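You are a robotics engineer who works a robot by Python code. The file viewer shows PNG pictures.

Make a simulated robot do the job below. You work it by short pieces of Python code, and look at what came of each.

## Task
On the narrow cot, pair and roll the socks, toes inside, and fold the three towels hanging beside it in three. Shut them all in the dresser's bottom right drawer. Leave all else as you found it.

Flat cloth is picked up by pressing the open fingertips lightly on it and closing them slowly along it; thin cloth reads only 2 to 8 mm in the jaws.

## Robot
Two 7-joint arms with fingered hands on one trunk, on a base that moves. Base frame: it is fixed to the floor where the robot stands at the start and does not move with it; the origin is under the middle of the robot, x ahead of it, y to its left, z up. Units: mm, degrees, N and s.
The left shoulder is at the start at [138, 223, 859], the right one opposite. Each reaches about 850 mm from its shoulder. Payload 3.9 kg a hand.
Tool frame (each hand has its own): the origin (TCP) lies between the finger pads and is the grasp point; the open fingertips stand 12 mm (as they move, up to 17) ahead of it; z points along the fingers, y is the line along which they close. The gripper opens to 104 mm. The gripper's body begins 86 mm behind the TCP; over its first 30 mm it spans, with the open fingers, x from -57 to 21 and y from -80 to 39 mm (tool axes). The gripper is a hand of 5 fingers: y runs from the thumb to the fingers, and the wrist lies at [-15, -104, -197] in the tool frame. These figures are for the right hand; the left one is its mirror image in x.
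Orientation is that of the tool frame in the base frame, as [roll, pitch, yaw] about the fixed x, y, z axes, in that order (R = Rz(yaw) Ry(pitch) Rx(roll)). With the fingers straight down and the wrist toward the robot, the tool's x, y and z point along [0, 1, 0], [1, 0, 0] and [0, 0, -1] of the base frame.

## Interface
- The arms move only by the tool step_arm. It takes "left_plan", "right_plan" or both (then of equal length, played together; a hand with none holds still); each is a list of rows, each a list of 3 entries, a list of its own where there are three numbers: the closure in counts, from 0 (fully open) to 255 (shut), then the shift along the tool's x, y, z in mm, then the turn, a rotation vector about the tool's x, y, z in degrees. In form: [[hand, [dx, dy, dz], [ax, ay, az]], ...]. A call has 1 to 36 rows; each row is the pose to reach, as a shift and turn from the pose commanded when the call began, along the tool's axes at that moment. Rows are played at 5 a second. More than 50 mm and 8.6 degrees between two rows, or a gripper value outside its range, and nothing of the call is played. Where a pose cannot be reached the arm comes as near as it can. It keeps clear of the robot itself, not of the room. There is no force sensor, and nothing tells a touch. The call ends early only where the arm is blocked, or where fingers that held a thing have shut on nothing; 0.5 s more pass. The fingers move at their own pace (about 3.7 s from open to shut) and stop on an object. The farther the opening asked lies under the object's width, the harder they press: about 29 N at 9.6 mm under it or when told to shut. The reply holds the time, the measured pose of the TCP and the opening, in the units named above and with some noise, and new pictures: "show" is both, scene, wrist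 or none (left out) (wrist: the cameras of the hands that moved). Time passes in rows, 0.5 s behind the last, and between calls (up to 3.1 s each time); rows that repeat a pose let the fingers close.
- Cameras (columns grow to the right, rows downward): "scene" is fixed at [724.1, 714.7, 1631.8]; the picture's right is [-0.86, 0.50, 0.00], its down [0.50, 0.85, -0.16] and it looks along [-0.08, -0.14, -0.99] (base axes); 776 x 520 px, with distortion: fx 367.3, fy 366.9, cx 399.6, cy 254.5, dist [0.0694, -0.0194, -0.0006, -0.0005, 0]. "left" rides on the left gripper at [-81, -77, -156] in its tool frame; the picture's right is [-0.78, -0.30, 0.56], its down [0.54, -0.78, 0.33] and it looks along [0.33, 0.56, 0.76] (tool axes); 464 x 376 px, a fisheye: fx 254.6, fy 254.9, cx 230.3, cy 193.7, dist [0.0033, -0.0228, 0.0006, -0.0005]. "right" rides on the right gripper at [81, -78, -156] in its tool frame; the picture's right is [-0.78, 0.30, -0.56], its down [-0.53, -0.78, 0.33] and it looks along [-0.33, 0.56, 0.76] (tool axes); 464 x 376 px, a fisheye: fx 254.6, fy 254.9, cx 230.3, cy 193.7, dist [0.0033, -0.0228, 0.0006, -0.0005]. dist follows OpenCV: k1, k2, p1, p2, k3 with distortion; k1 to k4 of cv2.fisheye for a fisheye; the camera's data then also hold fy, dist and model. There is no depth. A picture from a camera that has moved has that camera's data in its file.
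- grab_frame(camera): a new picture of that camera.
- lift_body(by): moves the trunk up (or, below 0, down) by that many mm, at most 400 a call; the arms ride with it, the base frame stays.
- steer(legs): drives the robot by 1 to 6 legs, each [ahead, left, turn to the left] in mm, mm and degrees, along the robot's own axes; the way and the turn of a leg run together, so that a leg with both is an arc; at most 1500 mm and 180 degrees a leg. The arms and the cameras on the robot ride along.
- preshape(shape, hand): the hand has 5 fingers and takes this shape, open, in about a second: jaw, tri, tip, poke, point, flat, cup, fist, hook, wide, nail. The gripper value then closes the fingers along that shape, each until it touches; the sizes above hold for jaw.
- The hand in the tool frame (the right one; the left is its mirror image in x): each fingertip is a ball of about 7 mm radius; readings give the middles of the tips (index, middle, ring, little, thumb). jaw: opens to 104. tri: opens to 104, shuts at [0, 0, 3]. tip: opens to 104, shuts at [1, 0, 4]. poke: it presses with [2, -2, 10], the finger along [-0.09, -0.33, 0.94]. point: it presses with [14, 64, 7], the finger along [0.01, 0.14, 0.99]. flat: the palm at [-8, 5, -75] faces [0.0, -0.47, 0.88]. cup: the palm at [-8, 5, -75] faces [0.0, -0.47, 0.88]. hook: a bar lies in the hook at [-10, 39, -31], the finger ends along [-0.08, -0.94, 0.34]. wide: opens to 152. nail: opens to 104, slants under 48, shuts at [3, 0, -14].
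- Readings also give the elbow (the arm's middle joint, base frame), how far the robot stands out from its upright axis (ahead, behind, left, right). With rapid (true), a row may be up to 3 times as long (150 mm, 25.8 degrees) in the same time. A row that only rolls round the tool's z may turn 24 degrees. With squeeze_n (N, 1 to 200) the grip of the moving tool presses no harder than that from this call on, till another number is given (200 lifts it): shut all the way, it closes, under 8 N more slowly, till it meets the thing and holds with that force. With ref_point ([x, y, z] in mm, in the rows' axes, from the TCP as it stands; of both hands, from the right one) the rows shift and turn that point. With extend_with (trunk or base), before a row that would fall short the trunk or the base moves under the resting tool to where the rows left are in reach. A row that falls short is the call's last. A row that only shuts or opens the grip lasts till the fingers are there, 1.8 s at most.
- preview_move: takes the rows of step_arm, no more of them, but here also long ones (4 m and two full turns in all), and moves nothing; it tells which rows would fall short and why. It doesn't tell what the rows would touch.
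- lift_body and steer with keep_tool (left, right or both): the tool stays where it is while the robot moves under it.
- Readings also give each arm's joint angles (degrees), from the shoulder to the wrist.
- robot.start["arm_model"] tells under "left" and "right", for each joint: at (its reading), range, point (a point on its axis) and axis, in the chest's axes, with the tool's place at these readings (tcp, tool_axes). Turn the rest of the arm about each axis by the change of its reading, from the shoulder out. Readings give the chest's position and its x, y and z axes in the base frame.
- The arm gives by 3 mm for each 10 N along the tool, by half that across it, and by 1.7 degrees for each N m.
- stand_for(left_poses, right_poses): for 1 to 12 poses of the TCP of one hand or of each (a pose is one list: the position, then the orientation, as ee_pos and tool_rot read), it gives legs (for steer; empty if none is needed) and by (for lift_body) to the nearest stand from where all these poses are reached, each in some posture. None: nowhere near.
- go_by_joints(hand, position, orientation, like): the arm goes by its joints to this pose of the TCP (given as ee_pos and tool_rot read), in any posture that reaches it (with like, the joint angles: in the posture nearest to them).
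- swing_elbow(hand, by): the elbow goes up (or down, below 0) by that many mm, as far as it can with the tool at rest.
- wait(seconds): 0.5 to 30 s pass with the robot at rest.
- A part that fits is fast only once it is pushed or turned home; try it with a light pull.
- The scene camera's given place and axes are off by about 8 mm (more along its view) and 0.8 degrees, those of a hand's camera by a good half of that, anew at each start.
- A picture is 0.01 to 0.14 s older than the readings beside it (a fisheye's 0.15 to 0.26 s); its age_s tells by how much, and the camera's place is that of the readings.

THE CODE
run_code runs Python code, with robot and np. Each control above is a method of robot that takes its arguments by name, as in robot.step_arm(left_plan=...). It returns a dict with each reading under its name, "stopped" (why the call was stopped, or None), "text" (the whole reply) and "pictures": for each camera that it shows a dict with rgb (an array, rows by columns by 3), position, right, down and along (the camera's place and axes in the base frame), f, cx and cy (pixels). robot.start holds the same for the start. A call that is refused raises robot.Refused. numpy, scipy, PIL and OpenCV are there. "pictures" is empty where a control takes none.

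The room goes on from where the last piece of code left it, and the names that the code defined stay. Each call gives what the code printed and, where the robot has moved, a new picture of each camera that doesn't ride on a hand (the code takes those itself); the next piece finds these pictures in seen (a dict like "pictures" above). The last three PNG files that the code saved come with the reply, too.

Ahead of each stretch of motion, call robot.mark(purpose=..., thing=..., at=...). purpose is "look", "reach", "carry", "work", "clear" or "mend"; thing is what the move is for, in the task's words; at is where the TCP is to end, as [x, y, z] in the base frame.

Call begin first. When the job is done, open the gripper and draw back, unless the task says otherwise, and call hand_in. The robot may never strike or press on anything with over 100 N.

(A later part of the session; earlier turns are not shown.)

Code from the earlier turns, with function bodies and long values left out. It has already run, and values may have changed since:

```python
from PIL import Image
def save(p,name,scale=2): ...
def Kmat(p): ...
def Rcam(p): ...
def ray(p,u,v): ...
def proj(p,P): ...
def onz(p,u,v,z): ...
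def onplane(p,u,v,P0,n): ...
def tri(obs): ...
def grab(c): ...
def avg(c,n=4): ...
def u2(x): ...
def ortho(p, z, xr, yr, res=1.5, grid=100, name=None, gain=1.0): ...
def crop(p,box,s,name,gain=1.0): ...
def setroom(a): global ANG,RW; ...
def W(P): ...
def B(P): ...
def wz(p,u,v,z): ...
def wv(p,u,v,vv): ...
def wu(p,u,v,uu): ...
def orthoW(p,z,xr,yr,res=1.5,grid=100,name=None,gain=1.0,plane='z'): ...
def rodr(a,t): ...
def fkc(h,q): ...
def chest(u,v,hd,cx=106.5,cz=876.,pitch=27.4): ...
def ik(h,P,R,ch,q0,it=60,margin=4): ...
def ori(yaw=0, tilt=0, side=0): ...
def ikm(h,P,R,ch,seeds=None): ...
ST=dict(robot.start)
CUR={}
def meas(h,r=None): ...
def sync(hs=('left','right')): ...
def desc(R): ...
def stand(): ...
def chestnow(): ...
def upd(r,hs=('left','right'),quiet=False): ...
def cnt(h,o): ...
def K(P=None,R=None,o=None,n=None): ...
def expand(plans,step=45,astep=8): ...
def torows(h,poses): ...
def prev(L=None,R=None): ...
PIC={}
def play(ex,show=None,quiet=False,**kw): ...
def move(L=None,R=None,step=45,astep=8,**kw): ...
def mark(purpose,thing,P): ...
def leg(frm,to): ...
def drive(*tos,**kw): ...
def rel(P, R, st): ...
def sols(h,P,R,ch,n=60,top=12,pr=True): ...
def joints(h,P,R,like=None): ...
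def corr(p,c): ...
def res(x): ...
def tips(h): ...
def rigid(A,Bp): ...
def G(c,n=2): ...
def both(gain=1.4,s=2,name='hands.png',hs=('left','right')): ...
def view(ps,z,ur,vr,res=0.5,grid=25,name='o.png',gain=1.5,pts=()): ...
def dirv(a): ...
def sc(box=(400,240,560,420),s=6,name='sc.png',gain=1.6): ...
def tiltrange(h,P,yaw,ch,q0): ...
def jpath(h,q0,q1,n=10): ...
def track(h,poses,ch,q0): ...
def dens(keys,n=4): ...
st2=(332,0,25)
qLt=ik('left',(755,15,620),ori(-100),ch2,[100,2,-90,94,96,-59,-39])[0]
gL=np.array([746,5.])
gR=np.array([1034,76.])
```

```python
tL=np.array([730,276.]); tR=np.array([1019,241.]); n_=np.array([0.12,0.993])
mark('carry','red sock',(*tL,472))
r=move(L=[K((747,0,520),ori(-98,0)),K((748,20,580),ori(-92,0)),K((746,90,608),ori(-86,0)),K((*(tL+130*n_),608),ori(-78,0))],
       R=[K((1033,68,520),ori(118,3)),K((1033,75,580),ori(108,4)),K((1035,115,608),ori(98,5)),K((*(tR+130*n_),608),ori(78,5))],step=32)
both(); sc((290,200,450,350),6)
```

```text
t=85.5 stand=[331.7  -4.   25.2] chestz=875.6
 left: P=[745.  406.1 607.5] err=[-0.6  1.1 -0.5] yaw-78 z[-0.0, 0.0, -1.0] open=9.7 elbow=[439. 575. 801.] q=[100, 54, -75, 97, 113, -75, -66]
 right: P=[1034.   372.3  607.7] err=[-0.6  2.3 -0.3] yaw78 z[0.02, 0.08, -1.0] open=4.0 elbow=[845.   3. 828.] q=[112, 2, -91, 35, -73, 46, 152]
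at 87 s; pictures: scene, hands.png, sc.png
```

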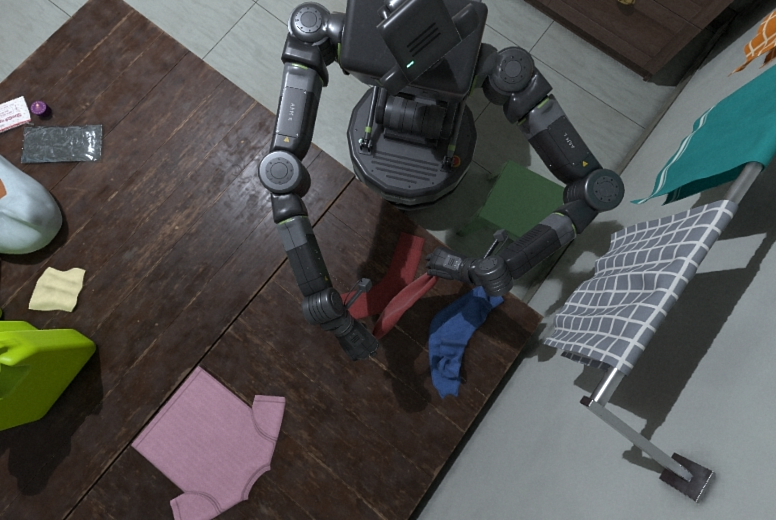

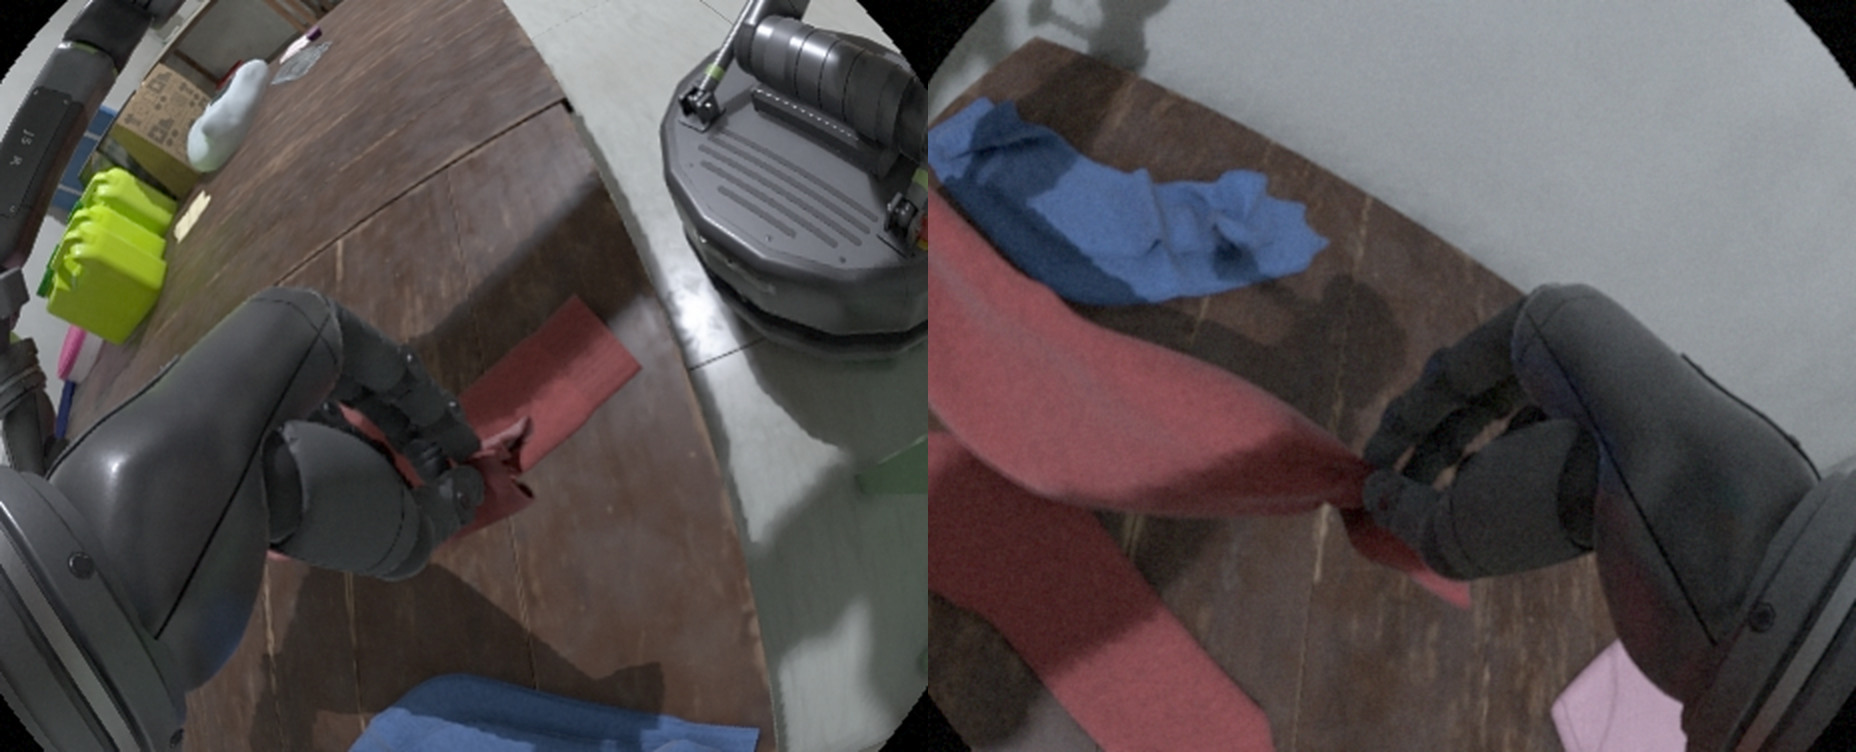

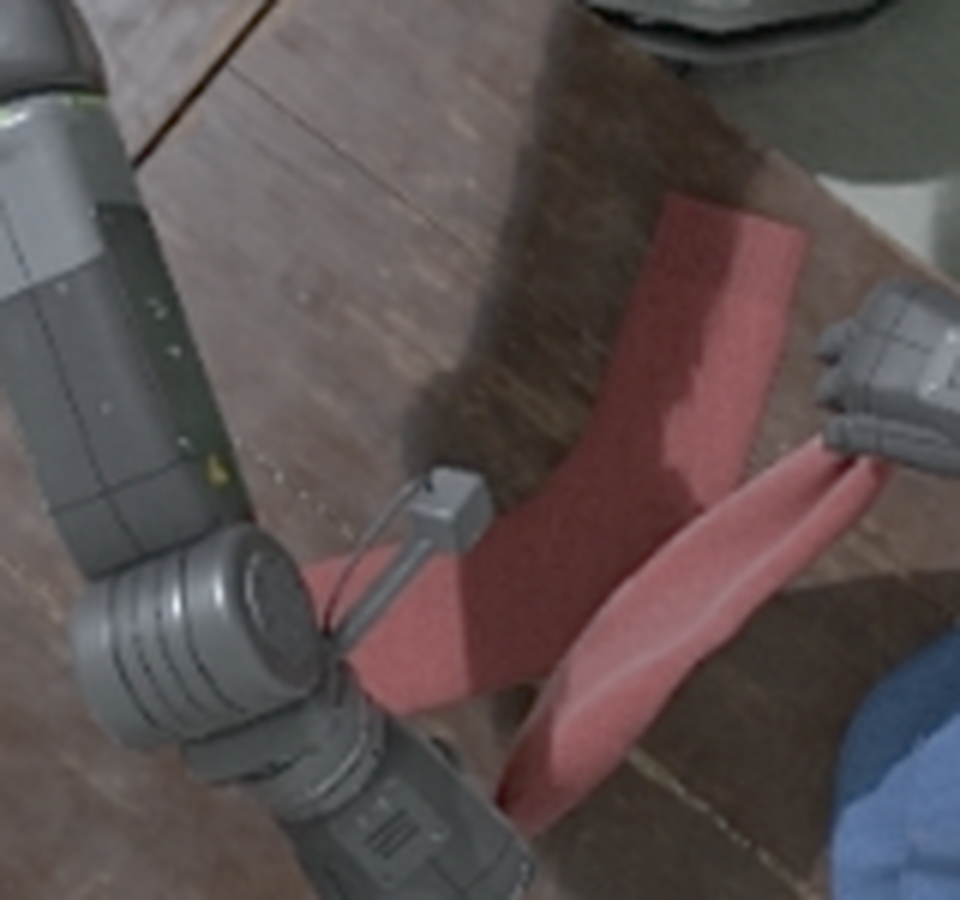

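```python
for a,b in [(590,625),(620,590),(650,555)]:
    for c,d_ in [(1030-928,492),(990-928,460),(1100-928,510)]:
        X,e_=tri([(PIC['scene'],290+a/6-.5,200+b/6-.5),(PIC['right'],u2(c),u2(d_))]); print((a,b),(c,d_),W(X),e_)
X,e_=tri([(PIC['scene'],290+695/6-.5,200+665/6-.5),(PIC['right'],u2(1090-928),u2(322))]); print('inner',W(X),e_)
crop(PIC['right'],(0,60,300,330),4,'r.png',1.7)
```

```text
(590, 625) (102, 492) [916.8 346.2 537.9] [8.3, 8.3]
(590, 625) (62, 460) [913.7 343.1 603.4] [14.7, 14.7]
(590, 625) (172, 510) [932.4 348.5 533.1] [8.2, 8.2]
(620, 590) (102, 492) [902.4 350.  496.5] [1.9, 1.9]
(620, 590) (62, 460) [897.4 347.8 557.6] [6.5, 6.5]
(620, 590) (172, 510) [921.3 347.4 552.8] [19.3, 19.3]
(650, 555) (102, 492) [888.  353.1 465.9] [12.9, 12.9]
(650, 555) (62, 460) [880.2 352.5 513.4] [2.4, 2.4]
(650, 555) (172, 510) [910.8 345.2 585.5] [30.0, 30.0]
inner [910.7 401.9 581.7] [1.2, 1.2]
at 87 s; pictures: r.png
```

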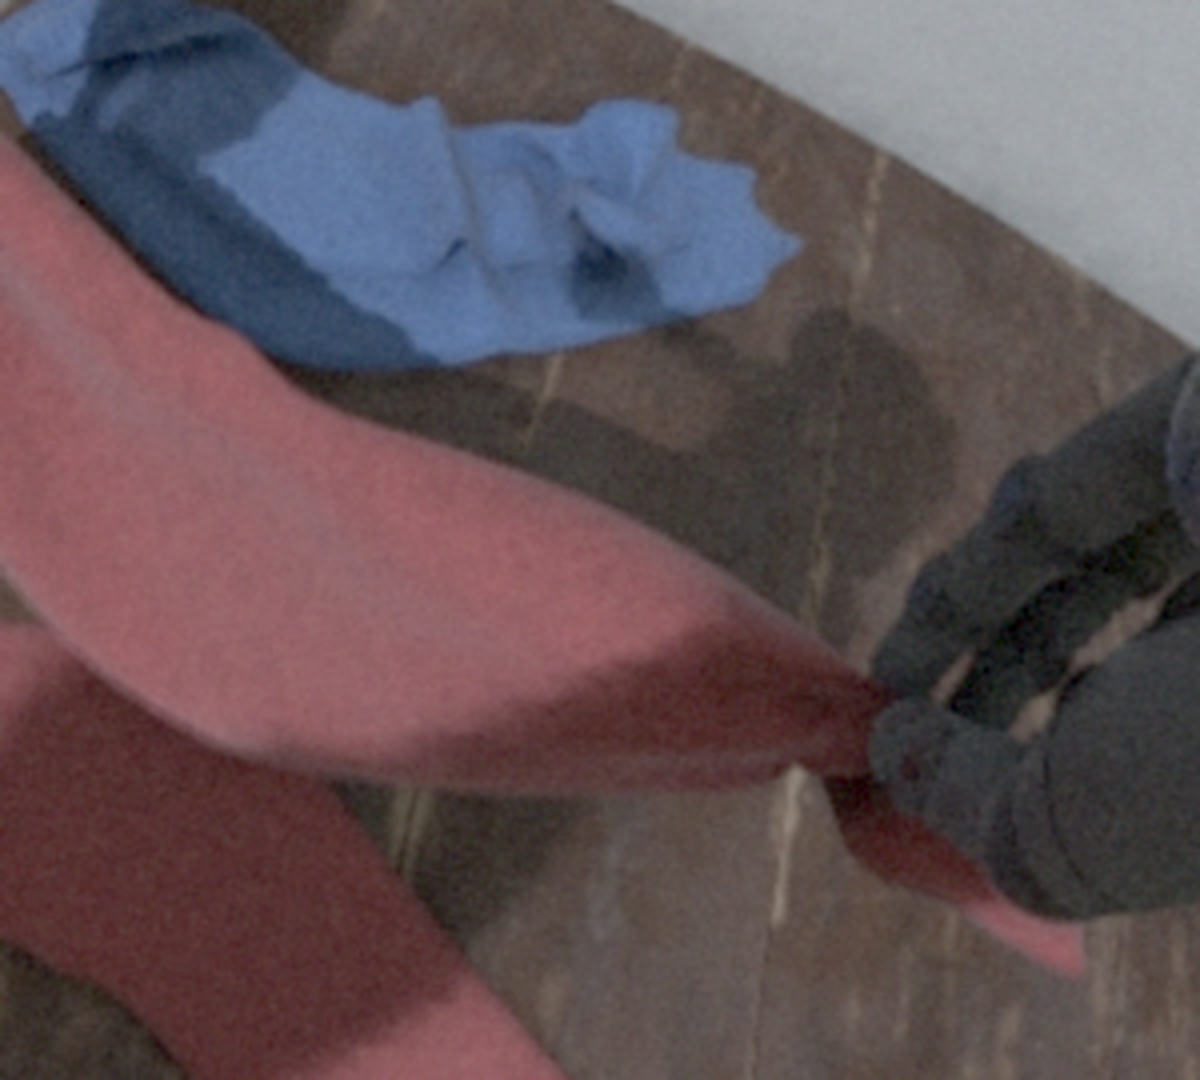

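```python
seq=[(150,590,-76,-22,76,30),(135,566,-74,-28,72,35),(105,552,-73,-30,70,35),(70,540,-72,-30,66,35)]
Lk=[K((*(tL+o*n_),z),ori(yl,tl)) for o,z,yl,tl,yr,tr in seq]; Rk=[K((*(tR+o*n_),z),ori(yr,tr)) for o,z,yl,tl,yr,tr in seq]
seq2=[(45,522,-71,-30,62,35),(22,498,-70,-30,58,33),(0,474,-70,-28,55,30)]
Lk2=[K((*(tL+o*n_),z),ori(yl,tl)) for o,z,yl,tl,yr,tr in seq2]; Rk2=[K((*(tR+o*n_),z),ori(yr,tr)) for o,z,yl,tl,yr,tr in seq2]
r=prev(L=Lk+Lk2,R=Rk+Rk2)
if 'every row is in reach' in r['text']:
    r=move(L=Lk,R=Rk,step=18); both(); sc((290,200,450,350),6)
```

```text
every row is in reach
left fingertips at the last pose, as now bent (base frame): [[575.0, 521.0, 465.0], [586.0, 530.0, 465.0], [597.0, 544.0, 469.0], [614.0, 548.0, 480.0], [570.0, 532.0, 475.0]]
right fingertips at the last pose, as now bent (base frame): [[849.0, 619.0, 476.0], [865.0, 613.0, 475.0], [879.0, 604.0, 476.0], [893.0, 598.0, 488.0], [851.0, 605.0, 472.0]]
t=89.8 stand=[331.7  -4.   25.2] chestz=875.9
 left: P=[739.1 345.4 539.4] err=[ 0.7 -0.1 -0.6] yaw-72 z[-0.15, 0.47, -0.87] open=9.3 elbow=[525. 539. 795.] q=[104, 38, -90, 107, 80, -79, -28]
 right: P=[1026.3  311.6  539.9] err=[-1.1  1.1 -0.1] yaw66 z[0.23, 0.52, -0.82] open=3.9 elbow=[ 874. -128.  794.] q=[107, 25, -113, 74, -50, -15, 142]
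at 92 s; pictures: scene, hands.png, sc.png
```

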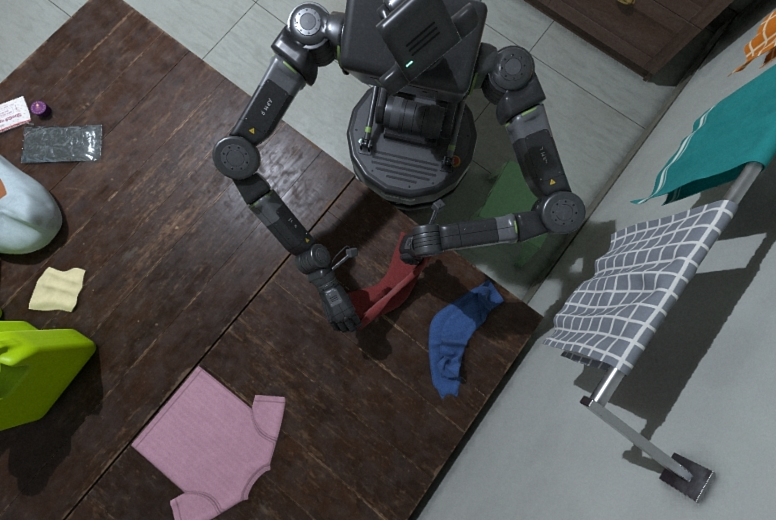

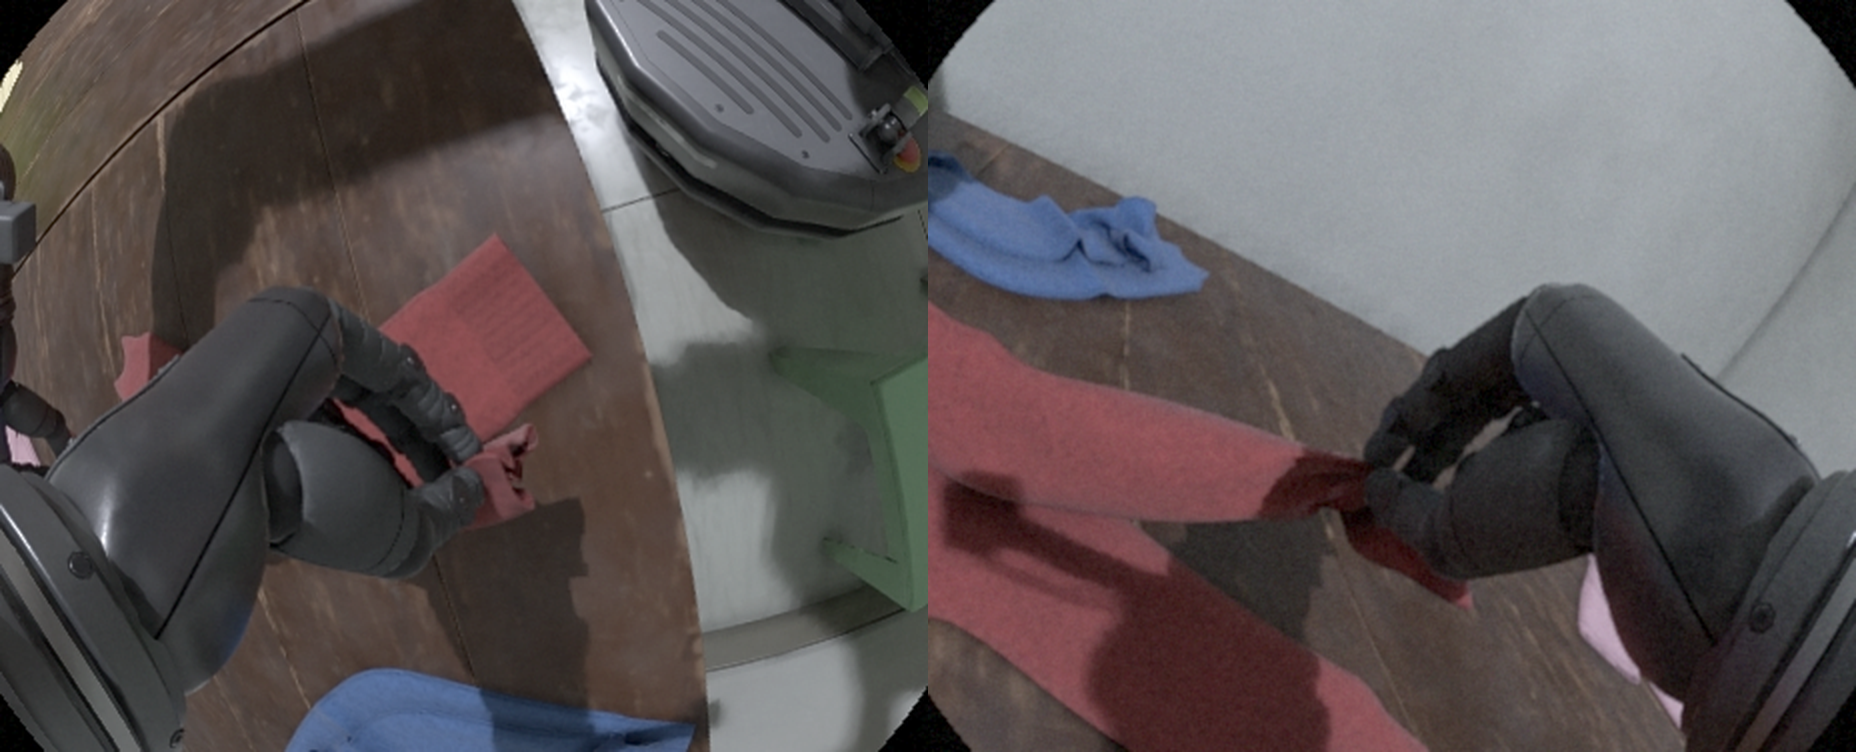

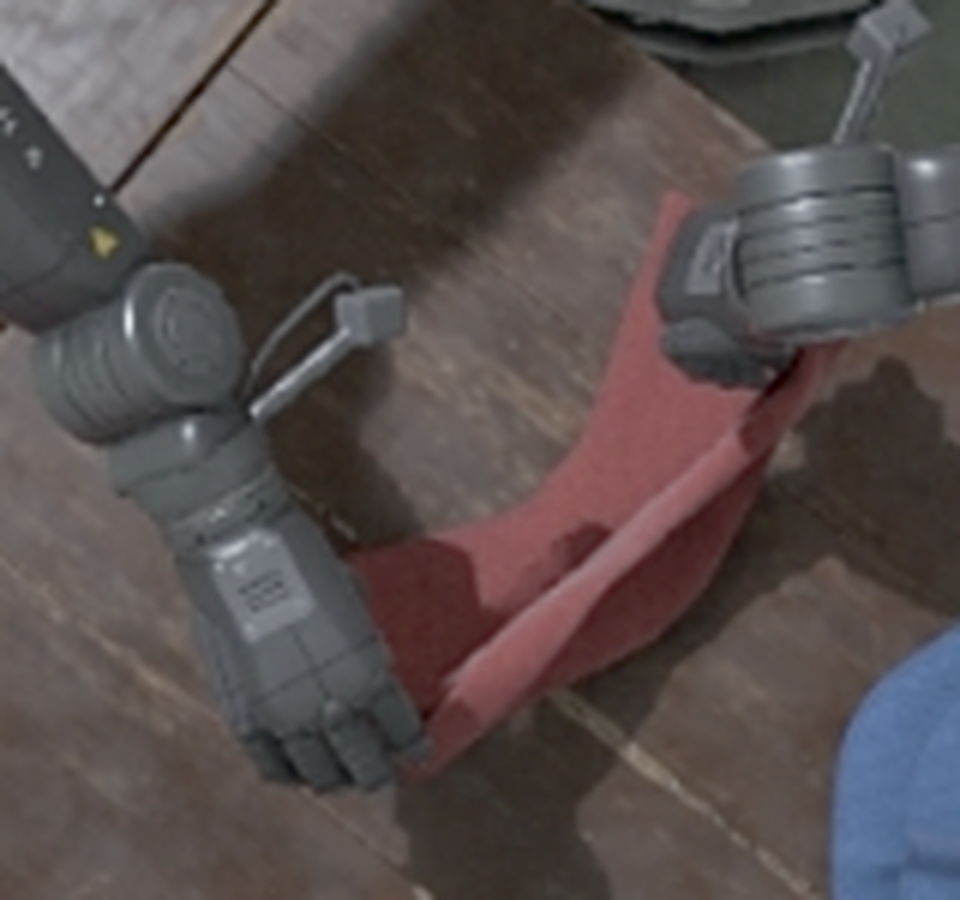

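```python
r=move(L=Lk2,R=Rk2,step=18)
both()
zL=CUR['left'][1][:,2]; zR=CUR['right'][1][:,2]
view([PIC['left'],PIC['right']],460,(650,1120),(150,450),0.5,50,gain=1.6)
```

```text
t=93.9 stand=[331.7  -4.   25.2] chestz=876.1
 left: P=[730.4 275.9 473.7] err=[ 0.4 -0.1 -0.3] yaw-70 z[-0.16, 0.44, -0.89] open=9.3 elbow=[549. 509. 749.] q=[96, 30, -93, 106, 70, -73, -17]
 right: P=[1017.9  242.7  474.4] err=[-1.1  1.7  0.4] yaw55 z[0.29, 0.41, -0.87] open=3.9 elbow=[ 874. -147.  794.] q=[107, 28, -125, 82, -32, -30, 132]
at 94 s; pictures: scene, hands.png, o.png
```

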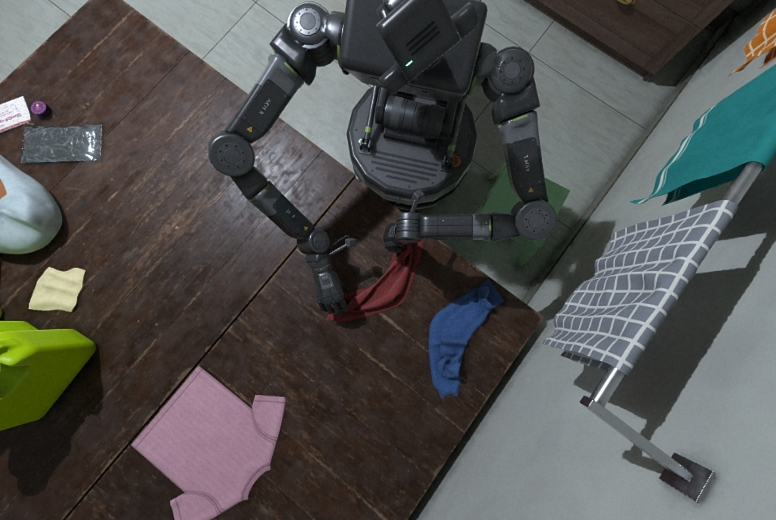

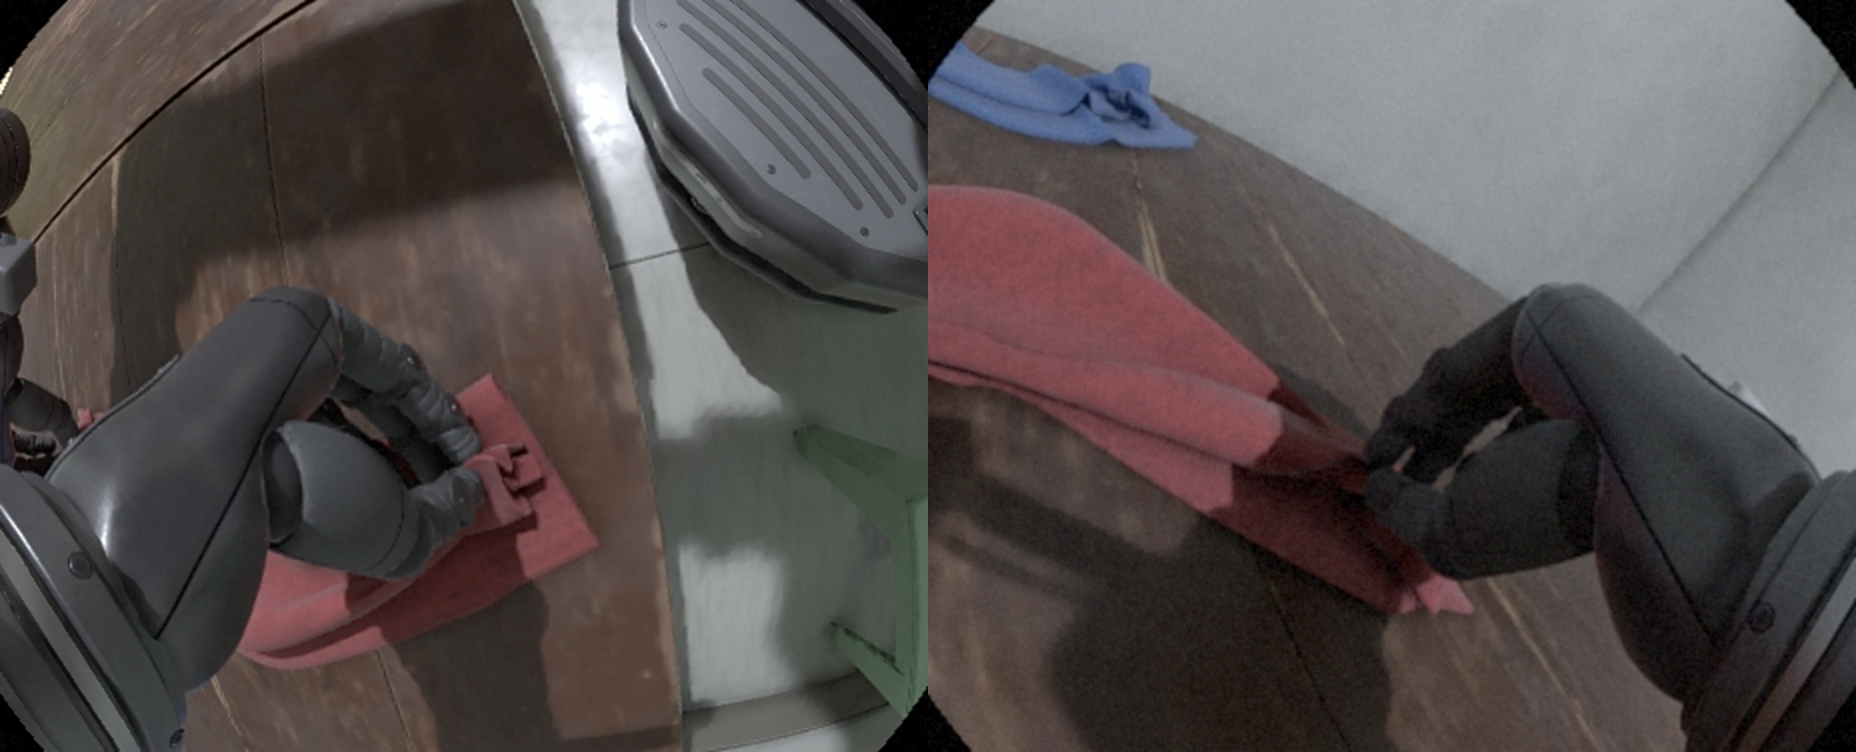

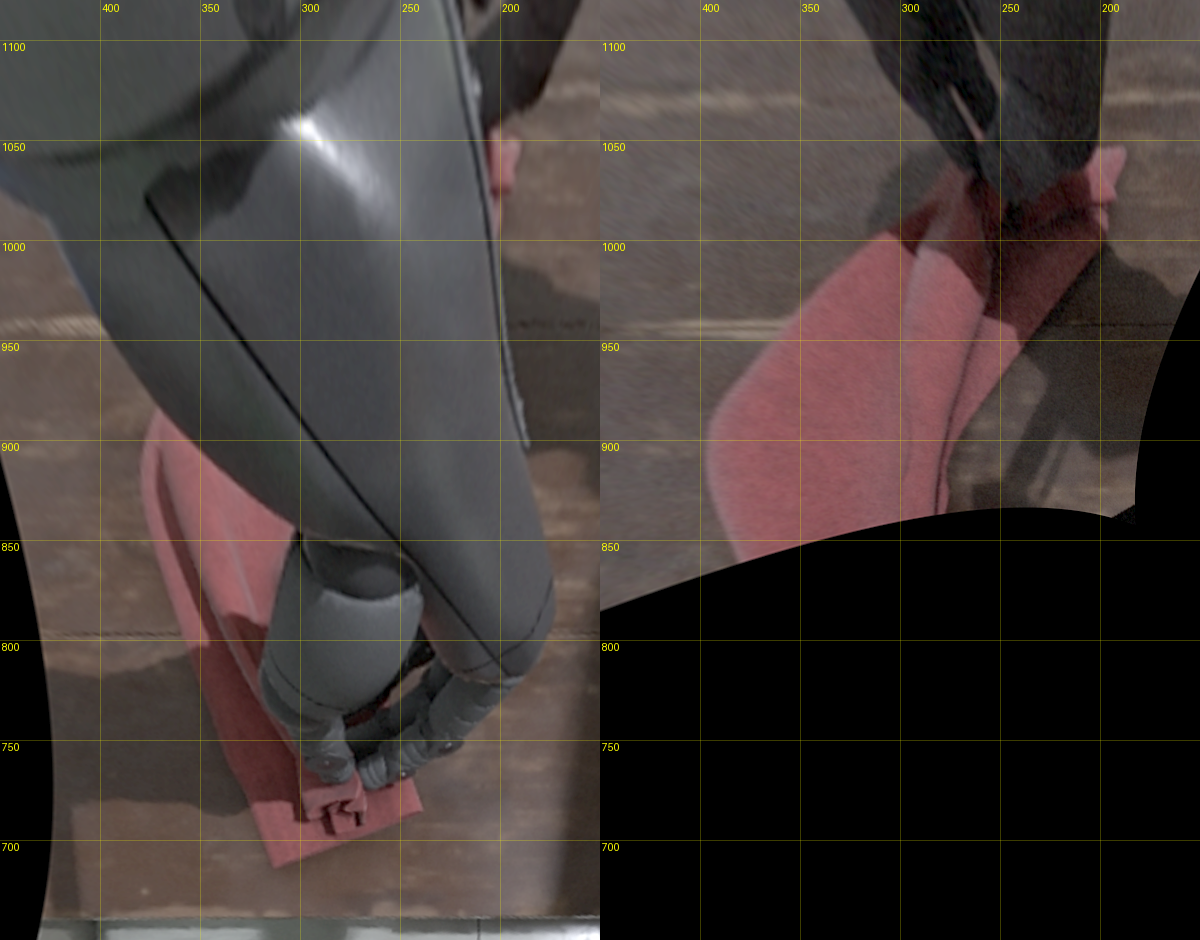

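```python
PL,RL=CUR['left'];PR,RR=CUR['right']
mark('clear','red socks',(1000,130,560))
r=move(L=[K(PL-10*RL[:,1],o=32,n=5),K(PL-10*RL[:,1]-45*RL[:,2]+[0,0,15],o=45,n=3),K((800,300,580),ori(-45,-5),56)],
       R=[K(PR+10*RR[:,1],o=30,n=5),K(PR+10*RR[:,1]-45*RR[:,2]+[0,0,15],o=45,n=3),K((1000,130,560),ori(80,15),50)],step=35)
both(); sc((290,200,450,350),6)
```

```text
t=97.0 stand=[331.7  -4.   25.2] chestz=875.9
 left: P=[800.5 300.9 580. ] err=[0.5 0.9 0. ] yaw-45 z[-0.06, 0.06, -1.0] open=54.6 elbow=[499. 547. 774.] q=[97, 41, -77, 108, 79, -62, -7]
 right: P=[998.9 130.8 561.1] err=[-1.1  0.8  1.1] yaw80 z[0.05, 0.25, -0.97] open=49.0 elbow=[ 862. -251.  884.] q=[126, 47, -128, 92, -28, 13, 116]
at 97 s; pictures: scene, hands.png, sc.png
```

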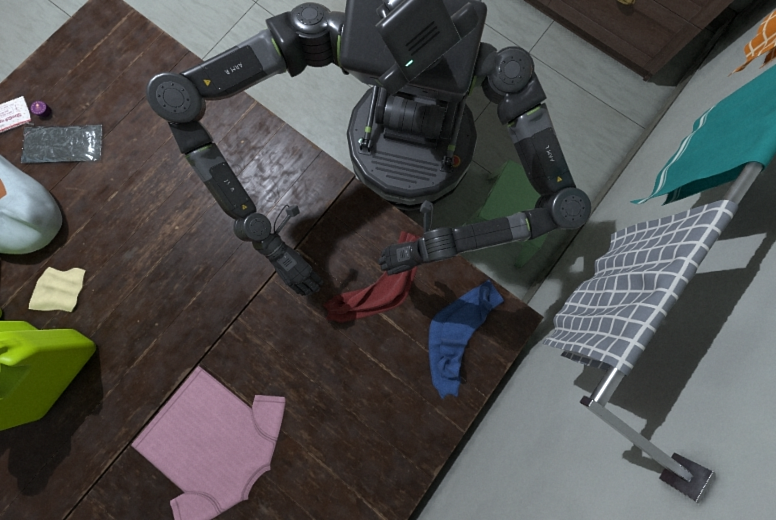

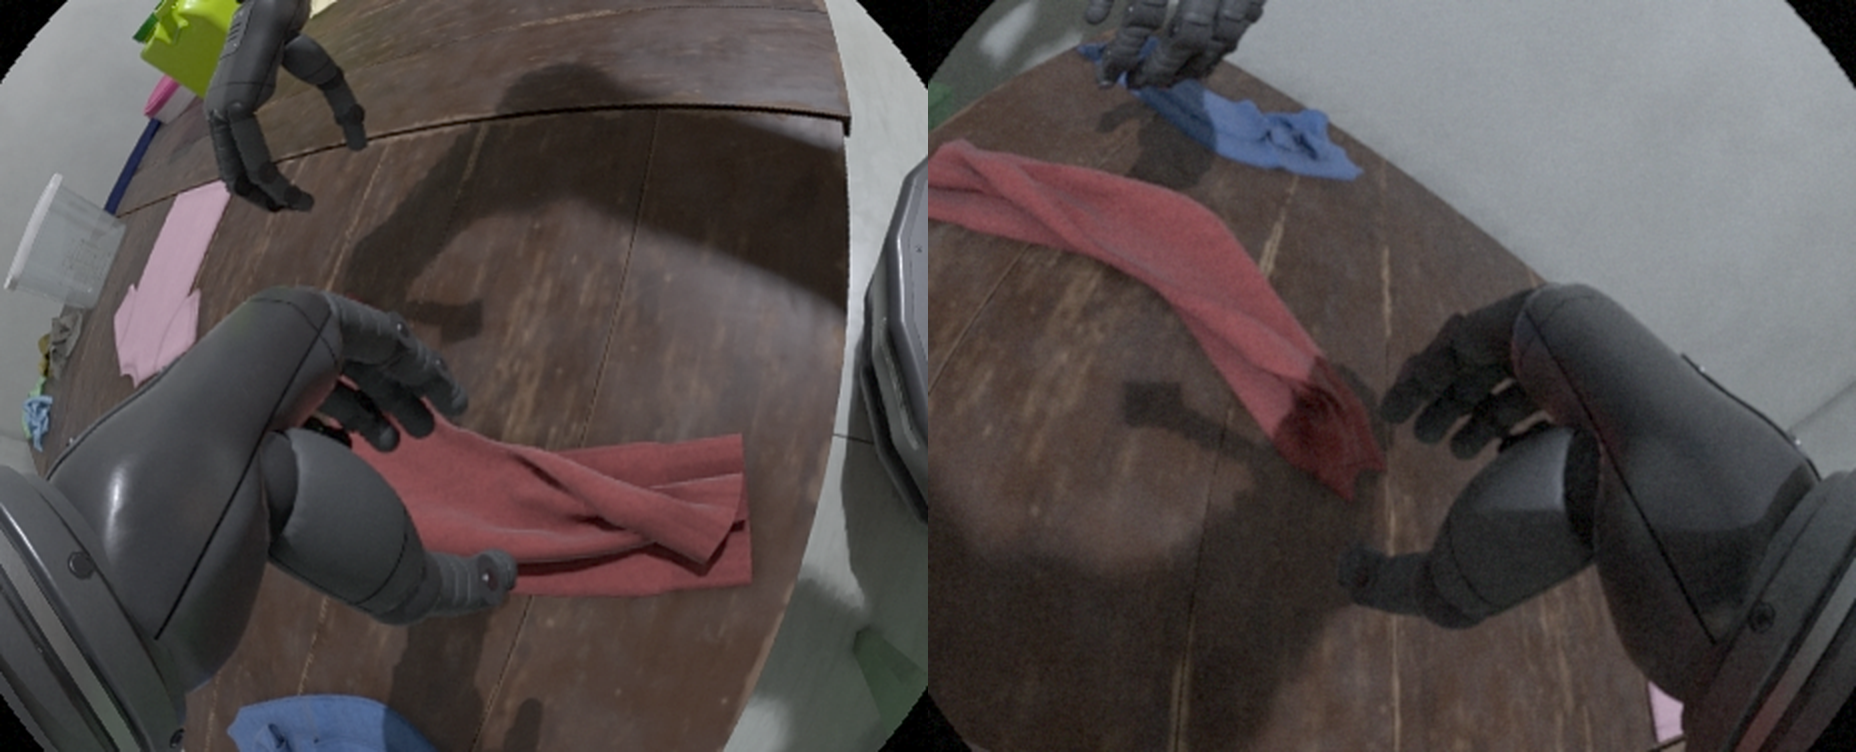

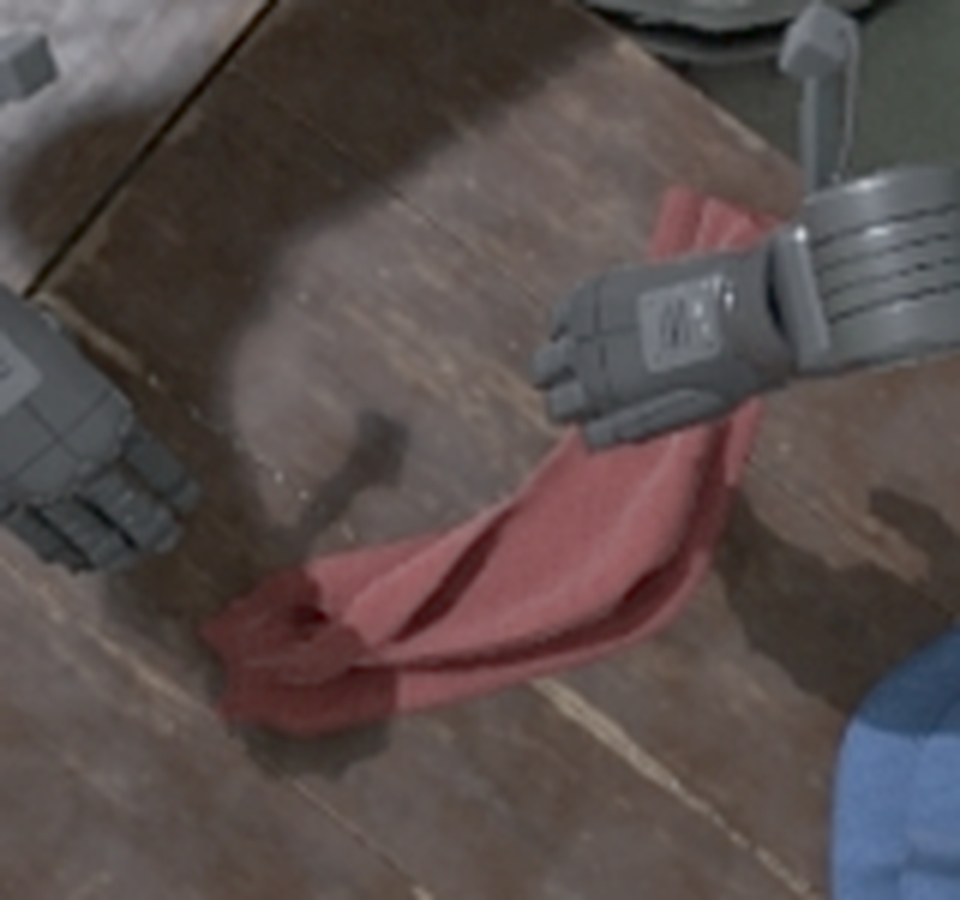

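```python
mark('reach','red socks',(1030,230,530))
r=drive((376,45,0))
r=move(L=[K((1025,235,535),ori(-39,0),50)],R=[K((1060,-10,540),ori(50,25),50)],step=40)
both(gain=1.7); 
view([PIC['left'],PIC['right']],460,(900,1120),(150,400),0.3,25,gain=1.9)
```

```text
t=98.8 stand=[375.8  52.2  -0.4] chestz=876.1
 left: P=[927.4 122.4 580.7] err=[0. 0. 0.] yaw-70 z[-0.03, 0.08, -1.0] open=54.6 elbow=[761. 474. 775.] q=[97, 42, -77, 108, 79, -62, -7]
 right: P=[1035.8 -115.4  561.6] err=[0. 0. 0.] yaw55 z[0.15, 0.21, -0.97] open=49.0 elbow=[ 748. -403.  884.] q=[126, 47, -128, 92, -28, 13, 116]
t=100.6 stand=[375.8  52.2  -0.3] chestz=875.8
 left: P=[1025.4  234.4  534.3] err=[ 0.4 -0.6 -0.7] yaw-39 z[-0.0, 0.0, -1.0] open=49.8 elbow=[722. 509. 762.] q=[91, 50, -75, 96, 68, -49, 8]
 right: P=[1060.2   -9.6  539.5] err=[ 0.2  0.4 -0.5] yaw50 z[0.27, 0.33, -0.91] open=49.0 elbow=[ 785. -358.  827.] q=[112, 37, -116, 90, -25, -4, 113]
at 101 s; pictures: scene, hands.png, o.png
```

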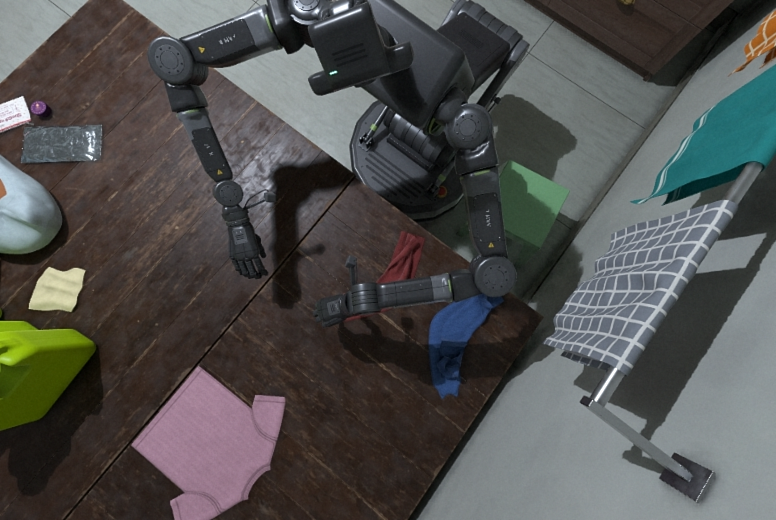

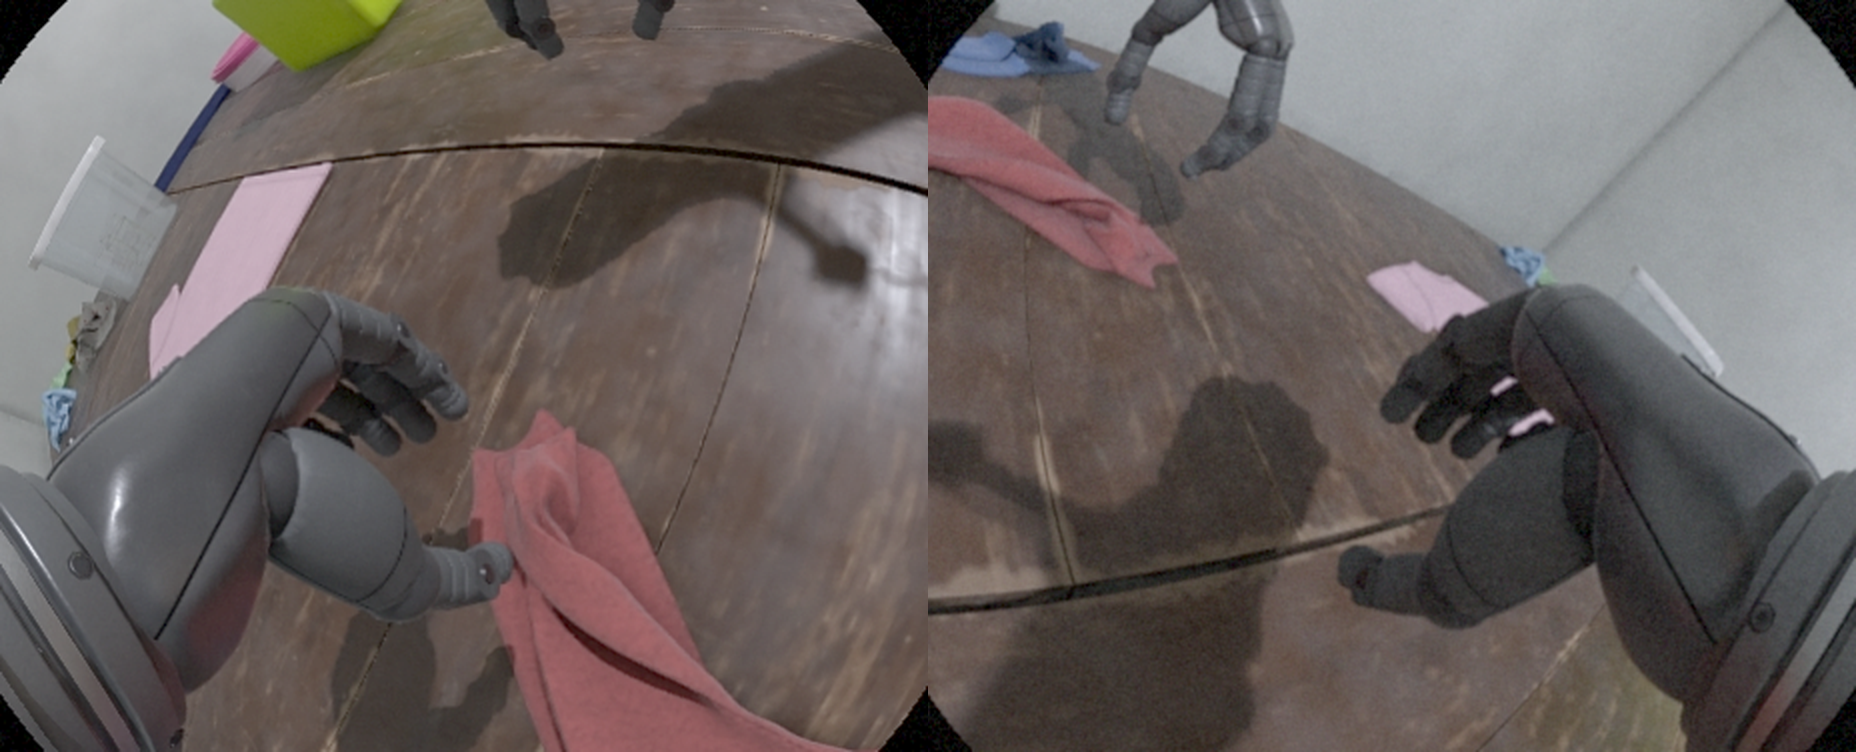

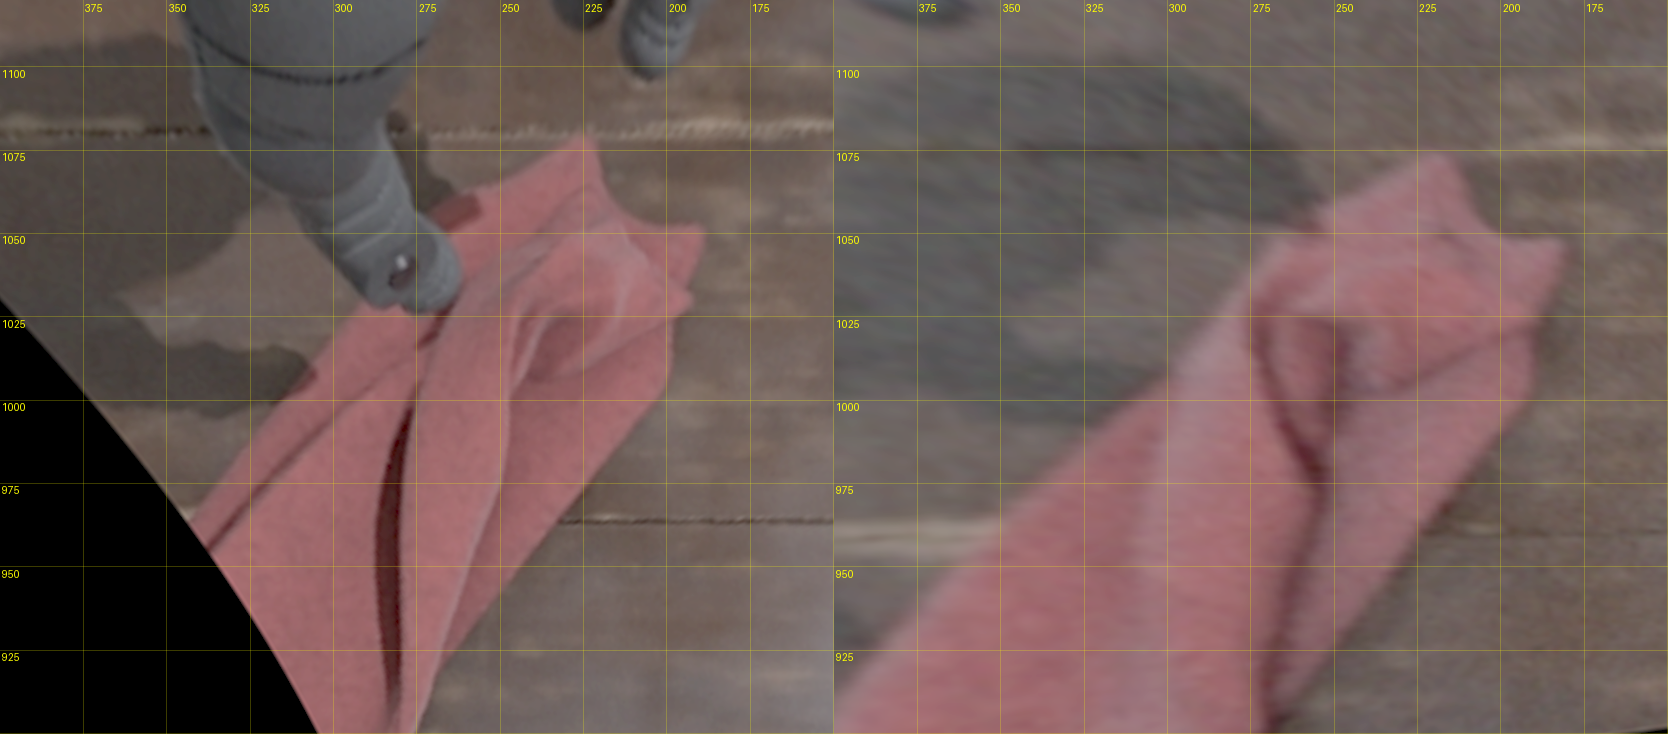

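```python
def side(box=(0,30,200,190),s=5,name='side.png',hbox=(150,150,370,340)):
    PIC['right']=G('right',6); PIC['left']=G('left',3)
    a=PIC['right']['rgb'][box[1]:box[3],box[0]:box[2]]; b=PIC['left']['rgb'][hbox[1]:hbox[3],hbox[0]:hbox[2]]
    H=760; ims=[]
    for im in (a,b):
        im=(255*(im/255.)**(1/1.6)).astype(np.uint8); ims.append(np.array(Image.fromarray(im).resize((int(im.shape[1]*H/im.shape[0]),H),Image.LANCZOS)))
    Image.fromarray(np.hstack(ims)).save(name)
yw=-39; g=np.array([1037,226.]); d_=dirv(yw)
mark('work','red socks',(*(g-20*d_),462))
r=move(L=[K((*g,485),ori(yw,-3),44,n=3),K((*g,462),n=3),K(n=1),K((*(g-18*d_),462),o=0,n=10),K(n=2)],squeeze_n=12)
print(ST['left_fingertips']); side()
```

```text
t=104.6 stand=[375.8  52.2  -0.3] chestz=875.8
 left: P=[1024.   235.7  464.4] err=[ 1.  -1.6  2.4] yaw-39 z[-0.04, 0.03, -1.0] open=14.3 elbow=[725. 492. 732.] q=[85, 46, -76, 88, 65, -45, 5]
[[-5.8, 12.2, 2.8], [11.5, 11.7, 3.1], [27.6, 9.3, 0.2], [41.6, 10.2, -12.3], [-1.4, -4.7, -0.5]]
at 105 s; pictures: scene, side.png
```

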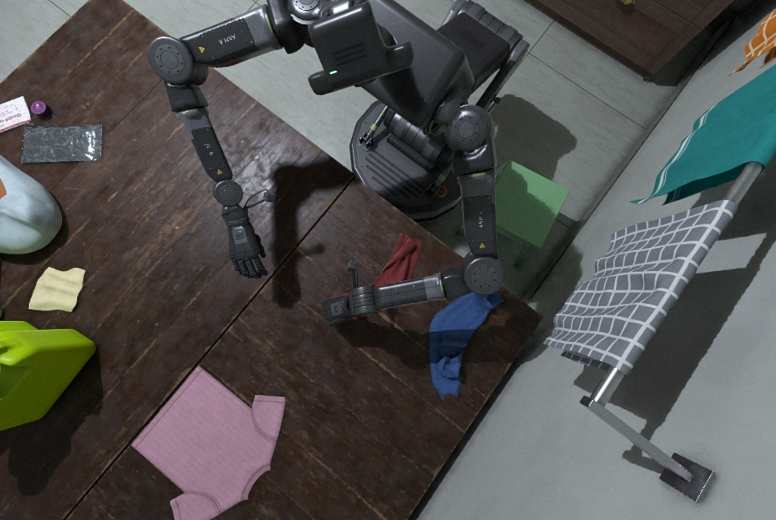

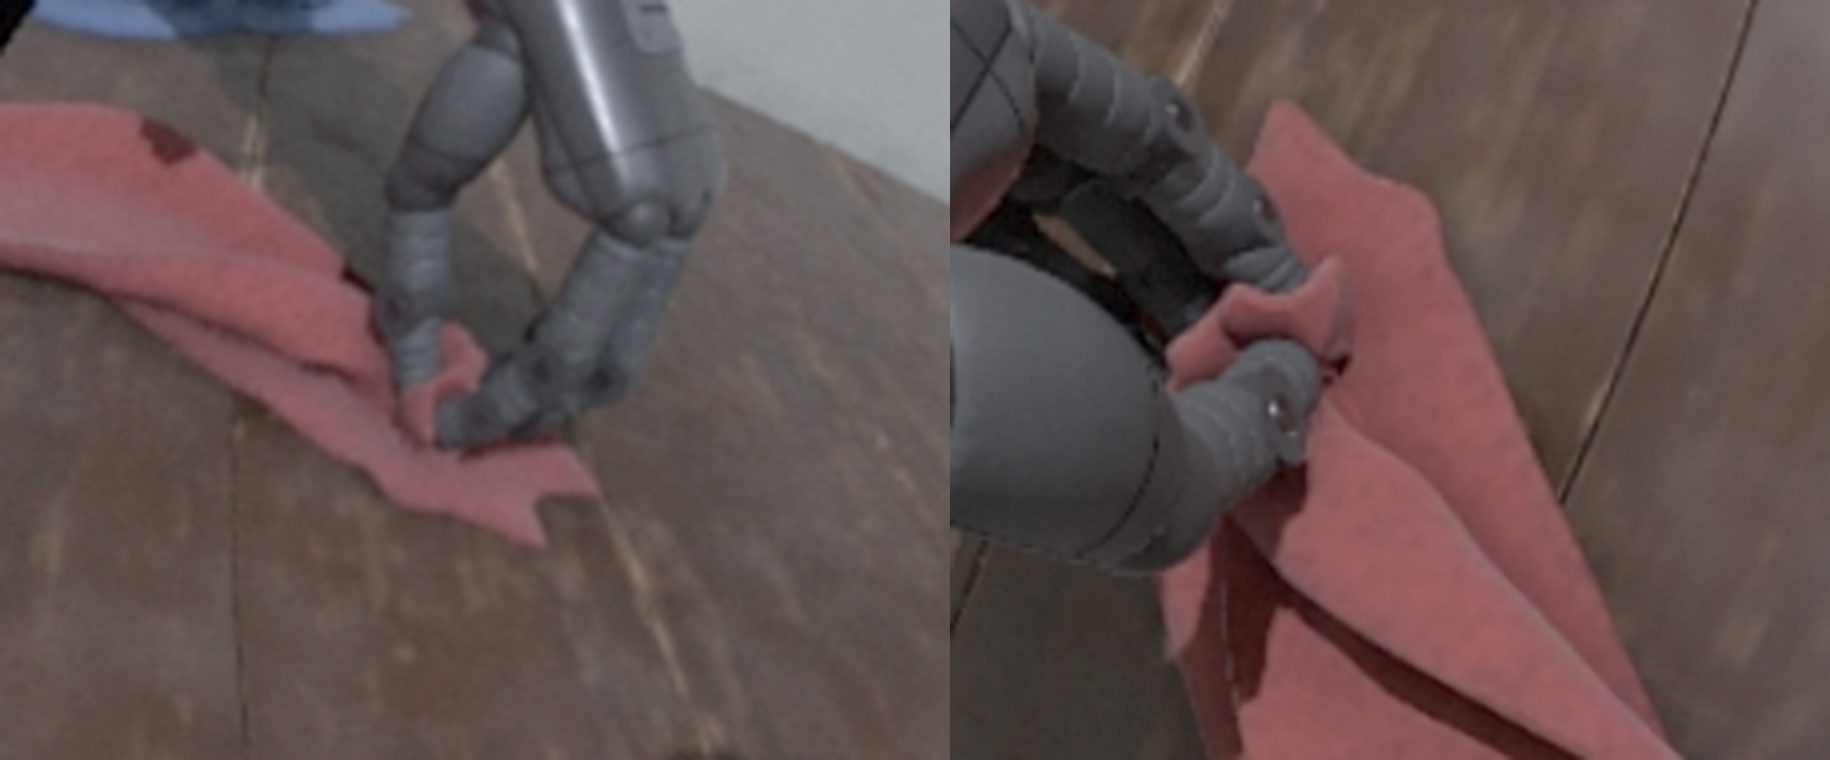

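```python
th_=np.array([1015,243.])   # thumb's place
mark('mend','red socks',(1025,235,460))
g=th_+27*d_
r=move(L=[K((*(g-18*d_),466),ori(yw,0),n=1),K((*g,466),o=40,n=7),K(n=1),K((*g,460),ori(yw,-7),n=2),K(n=1),K((*(g-14*d_),459),ori(yw,-9),o=0,n=10),K(n=2)],squeeze_n=12)
print(ST['left_fingertips']); side()
```

```text
t=109.9 stand=[375.8  52.2  -0.3] chestz=876.6
 left: P=[1027.2  232.7  463.1] err=[ 2.1 -2.1  4.1] yaw-39 z[-0.12, 0.1, -0.99] open=13.9 elbow=[744. 474. 738.] q=[88, 42, -79, 84, 67, -51, 4]
[[-5.8, 12.2, 2.8], [11.1, 11.6, 4.7], [27.6, 9.3, 0.2], [43.6, 10.6, -11.8], [0.1, -7.5, 0.3]]
at 110 s; pictures: scene, side.png
```

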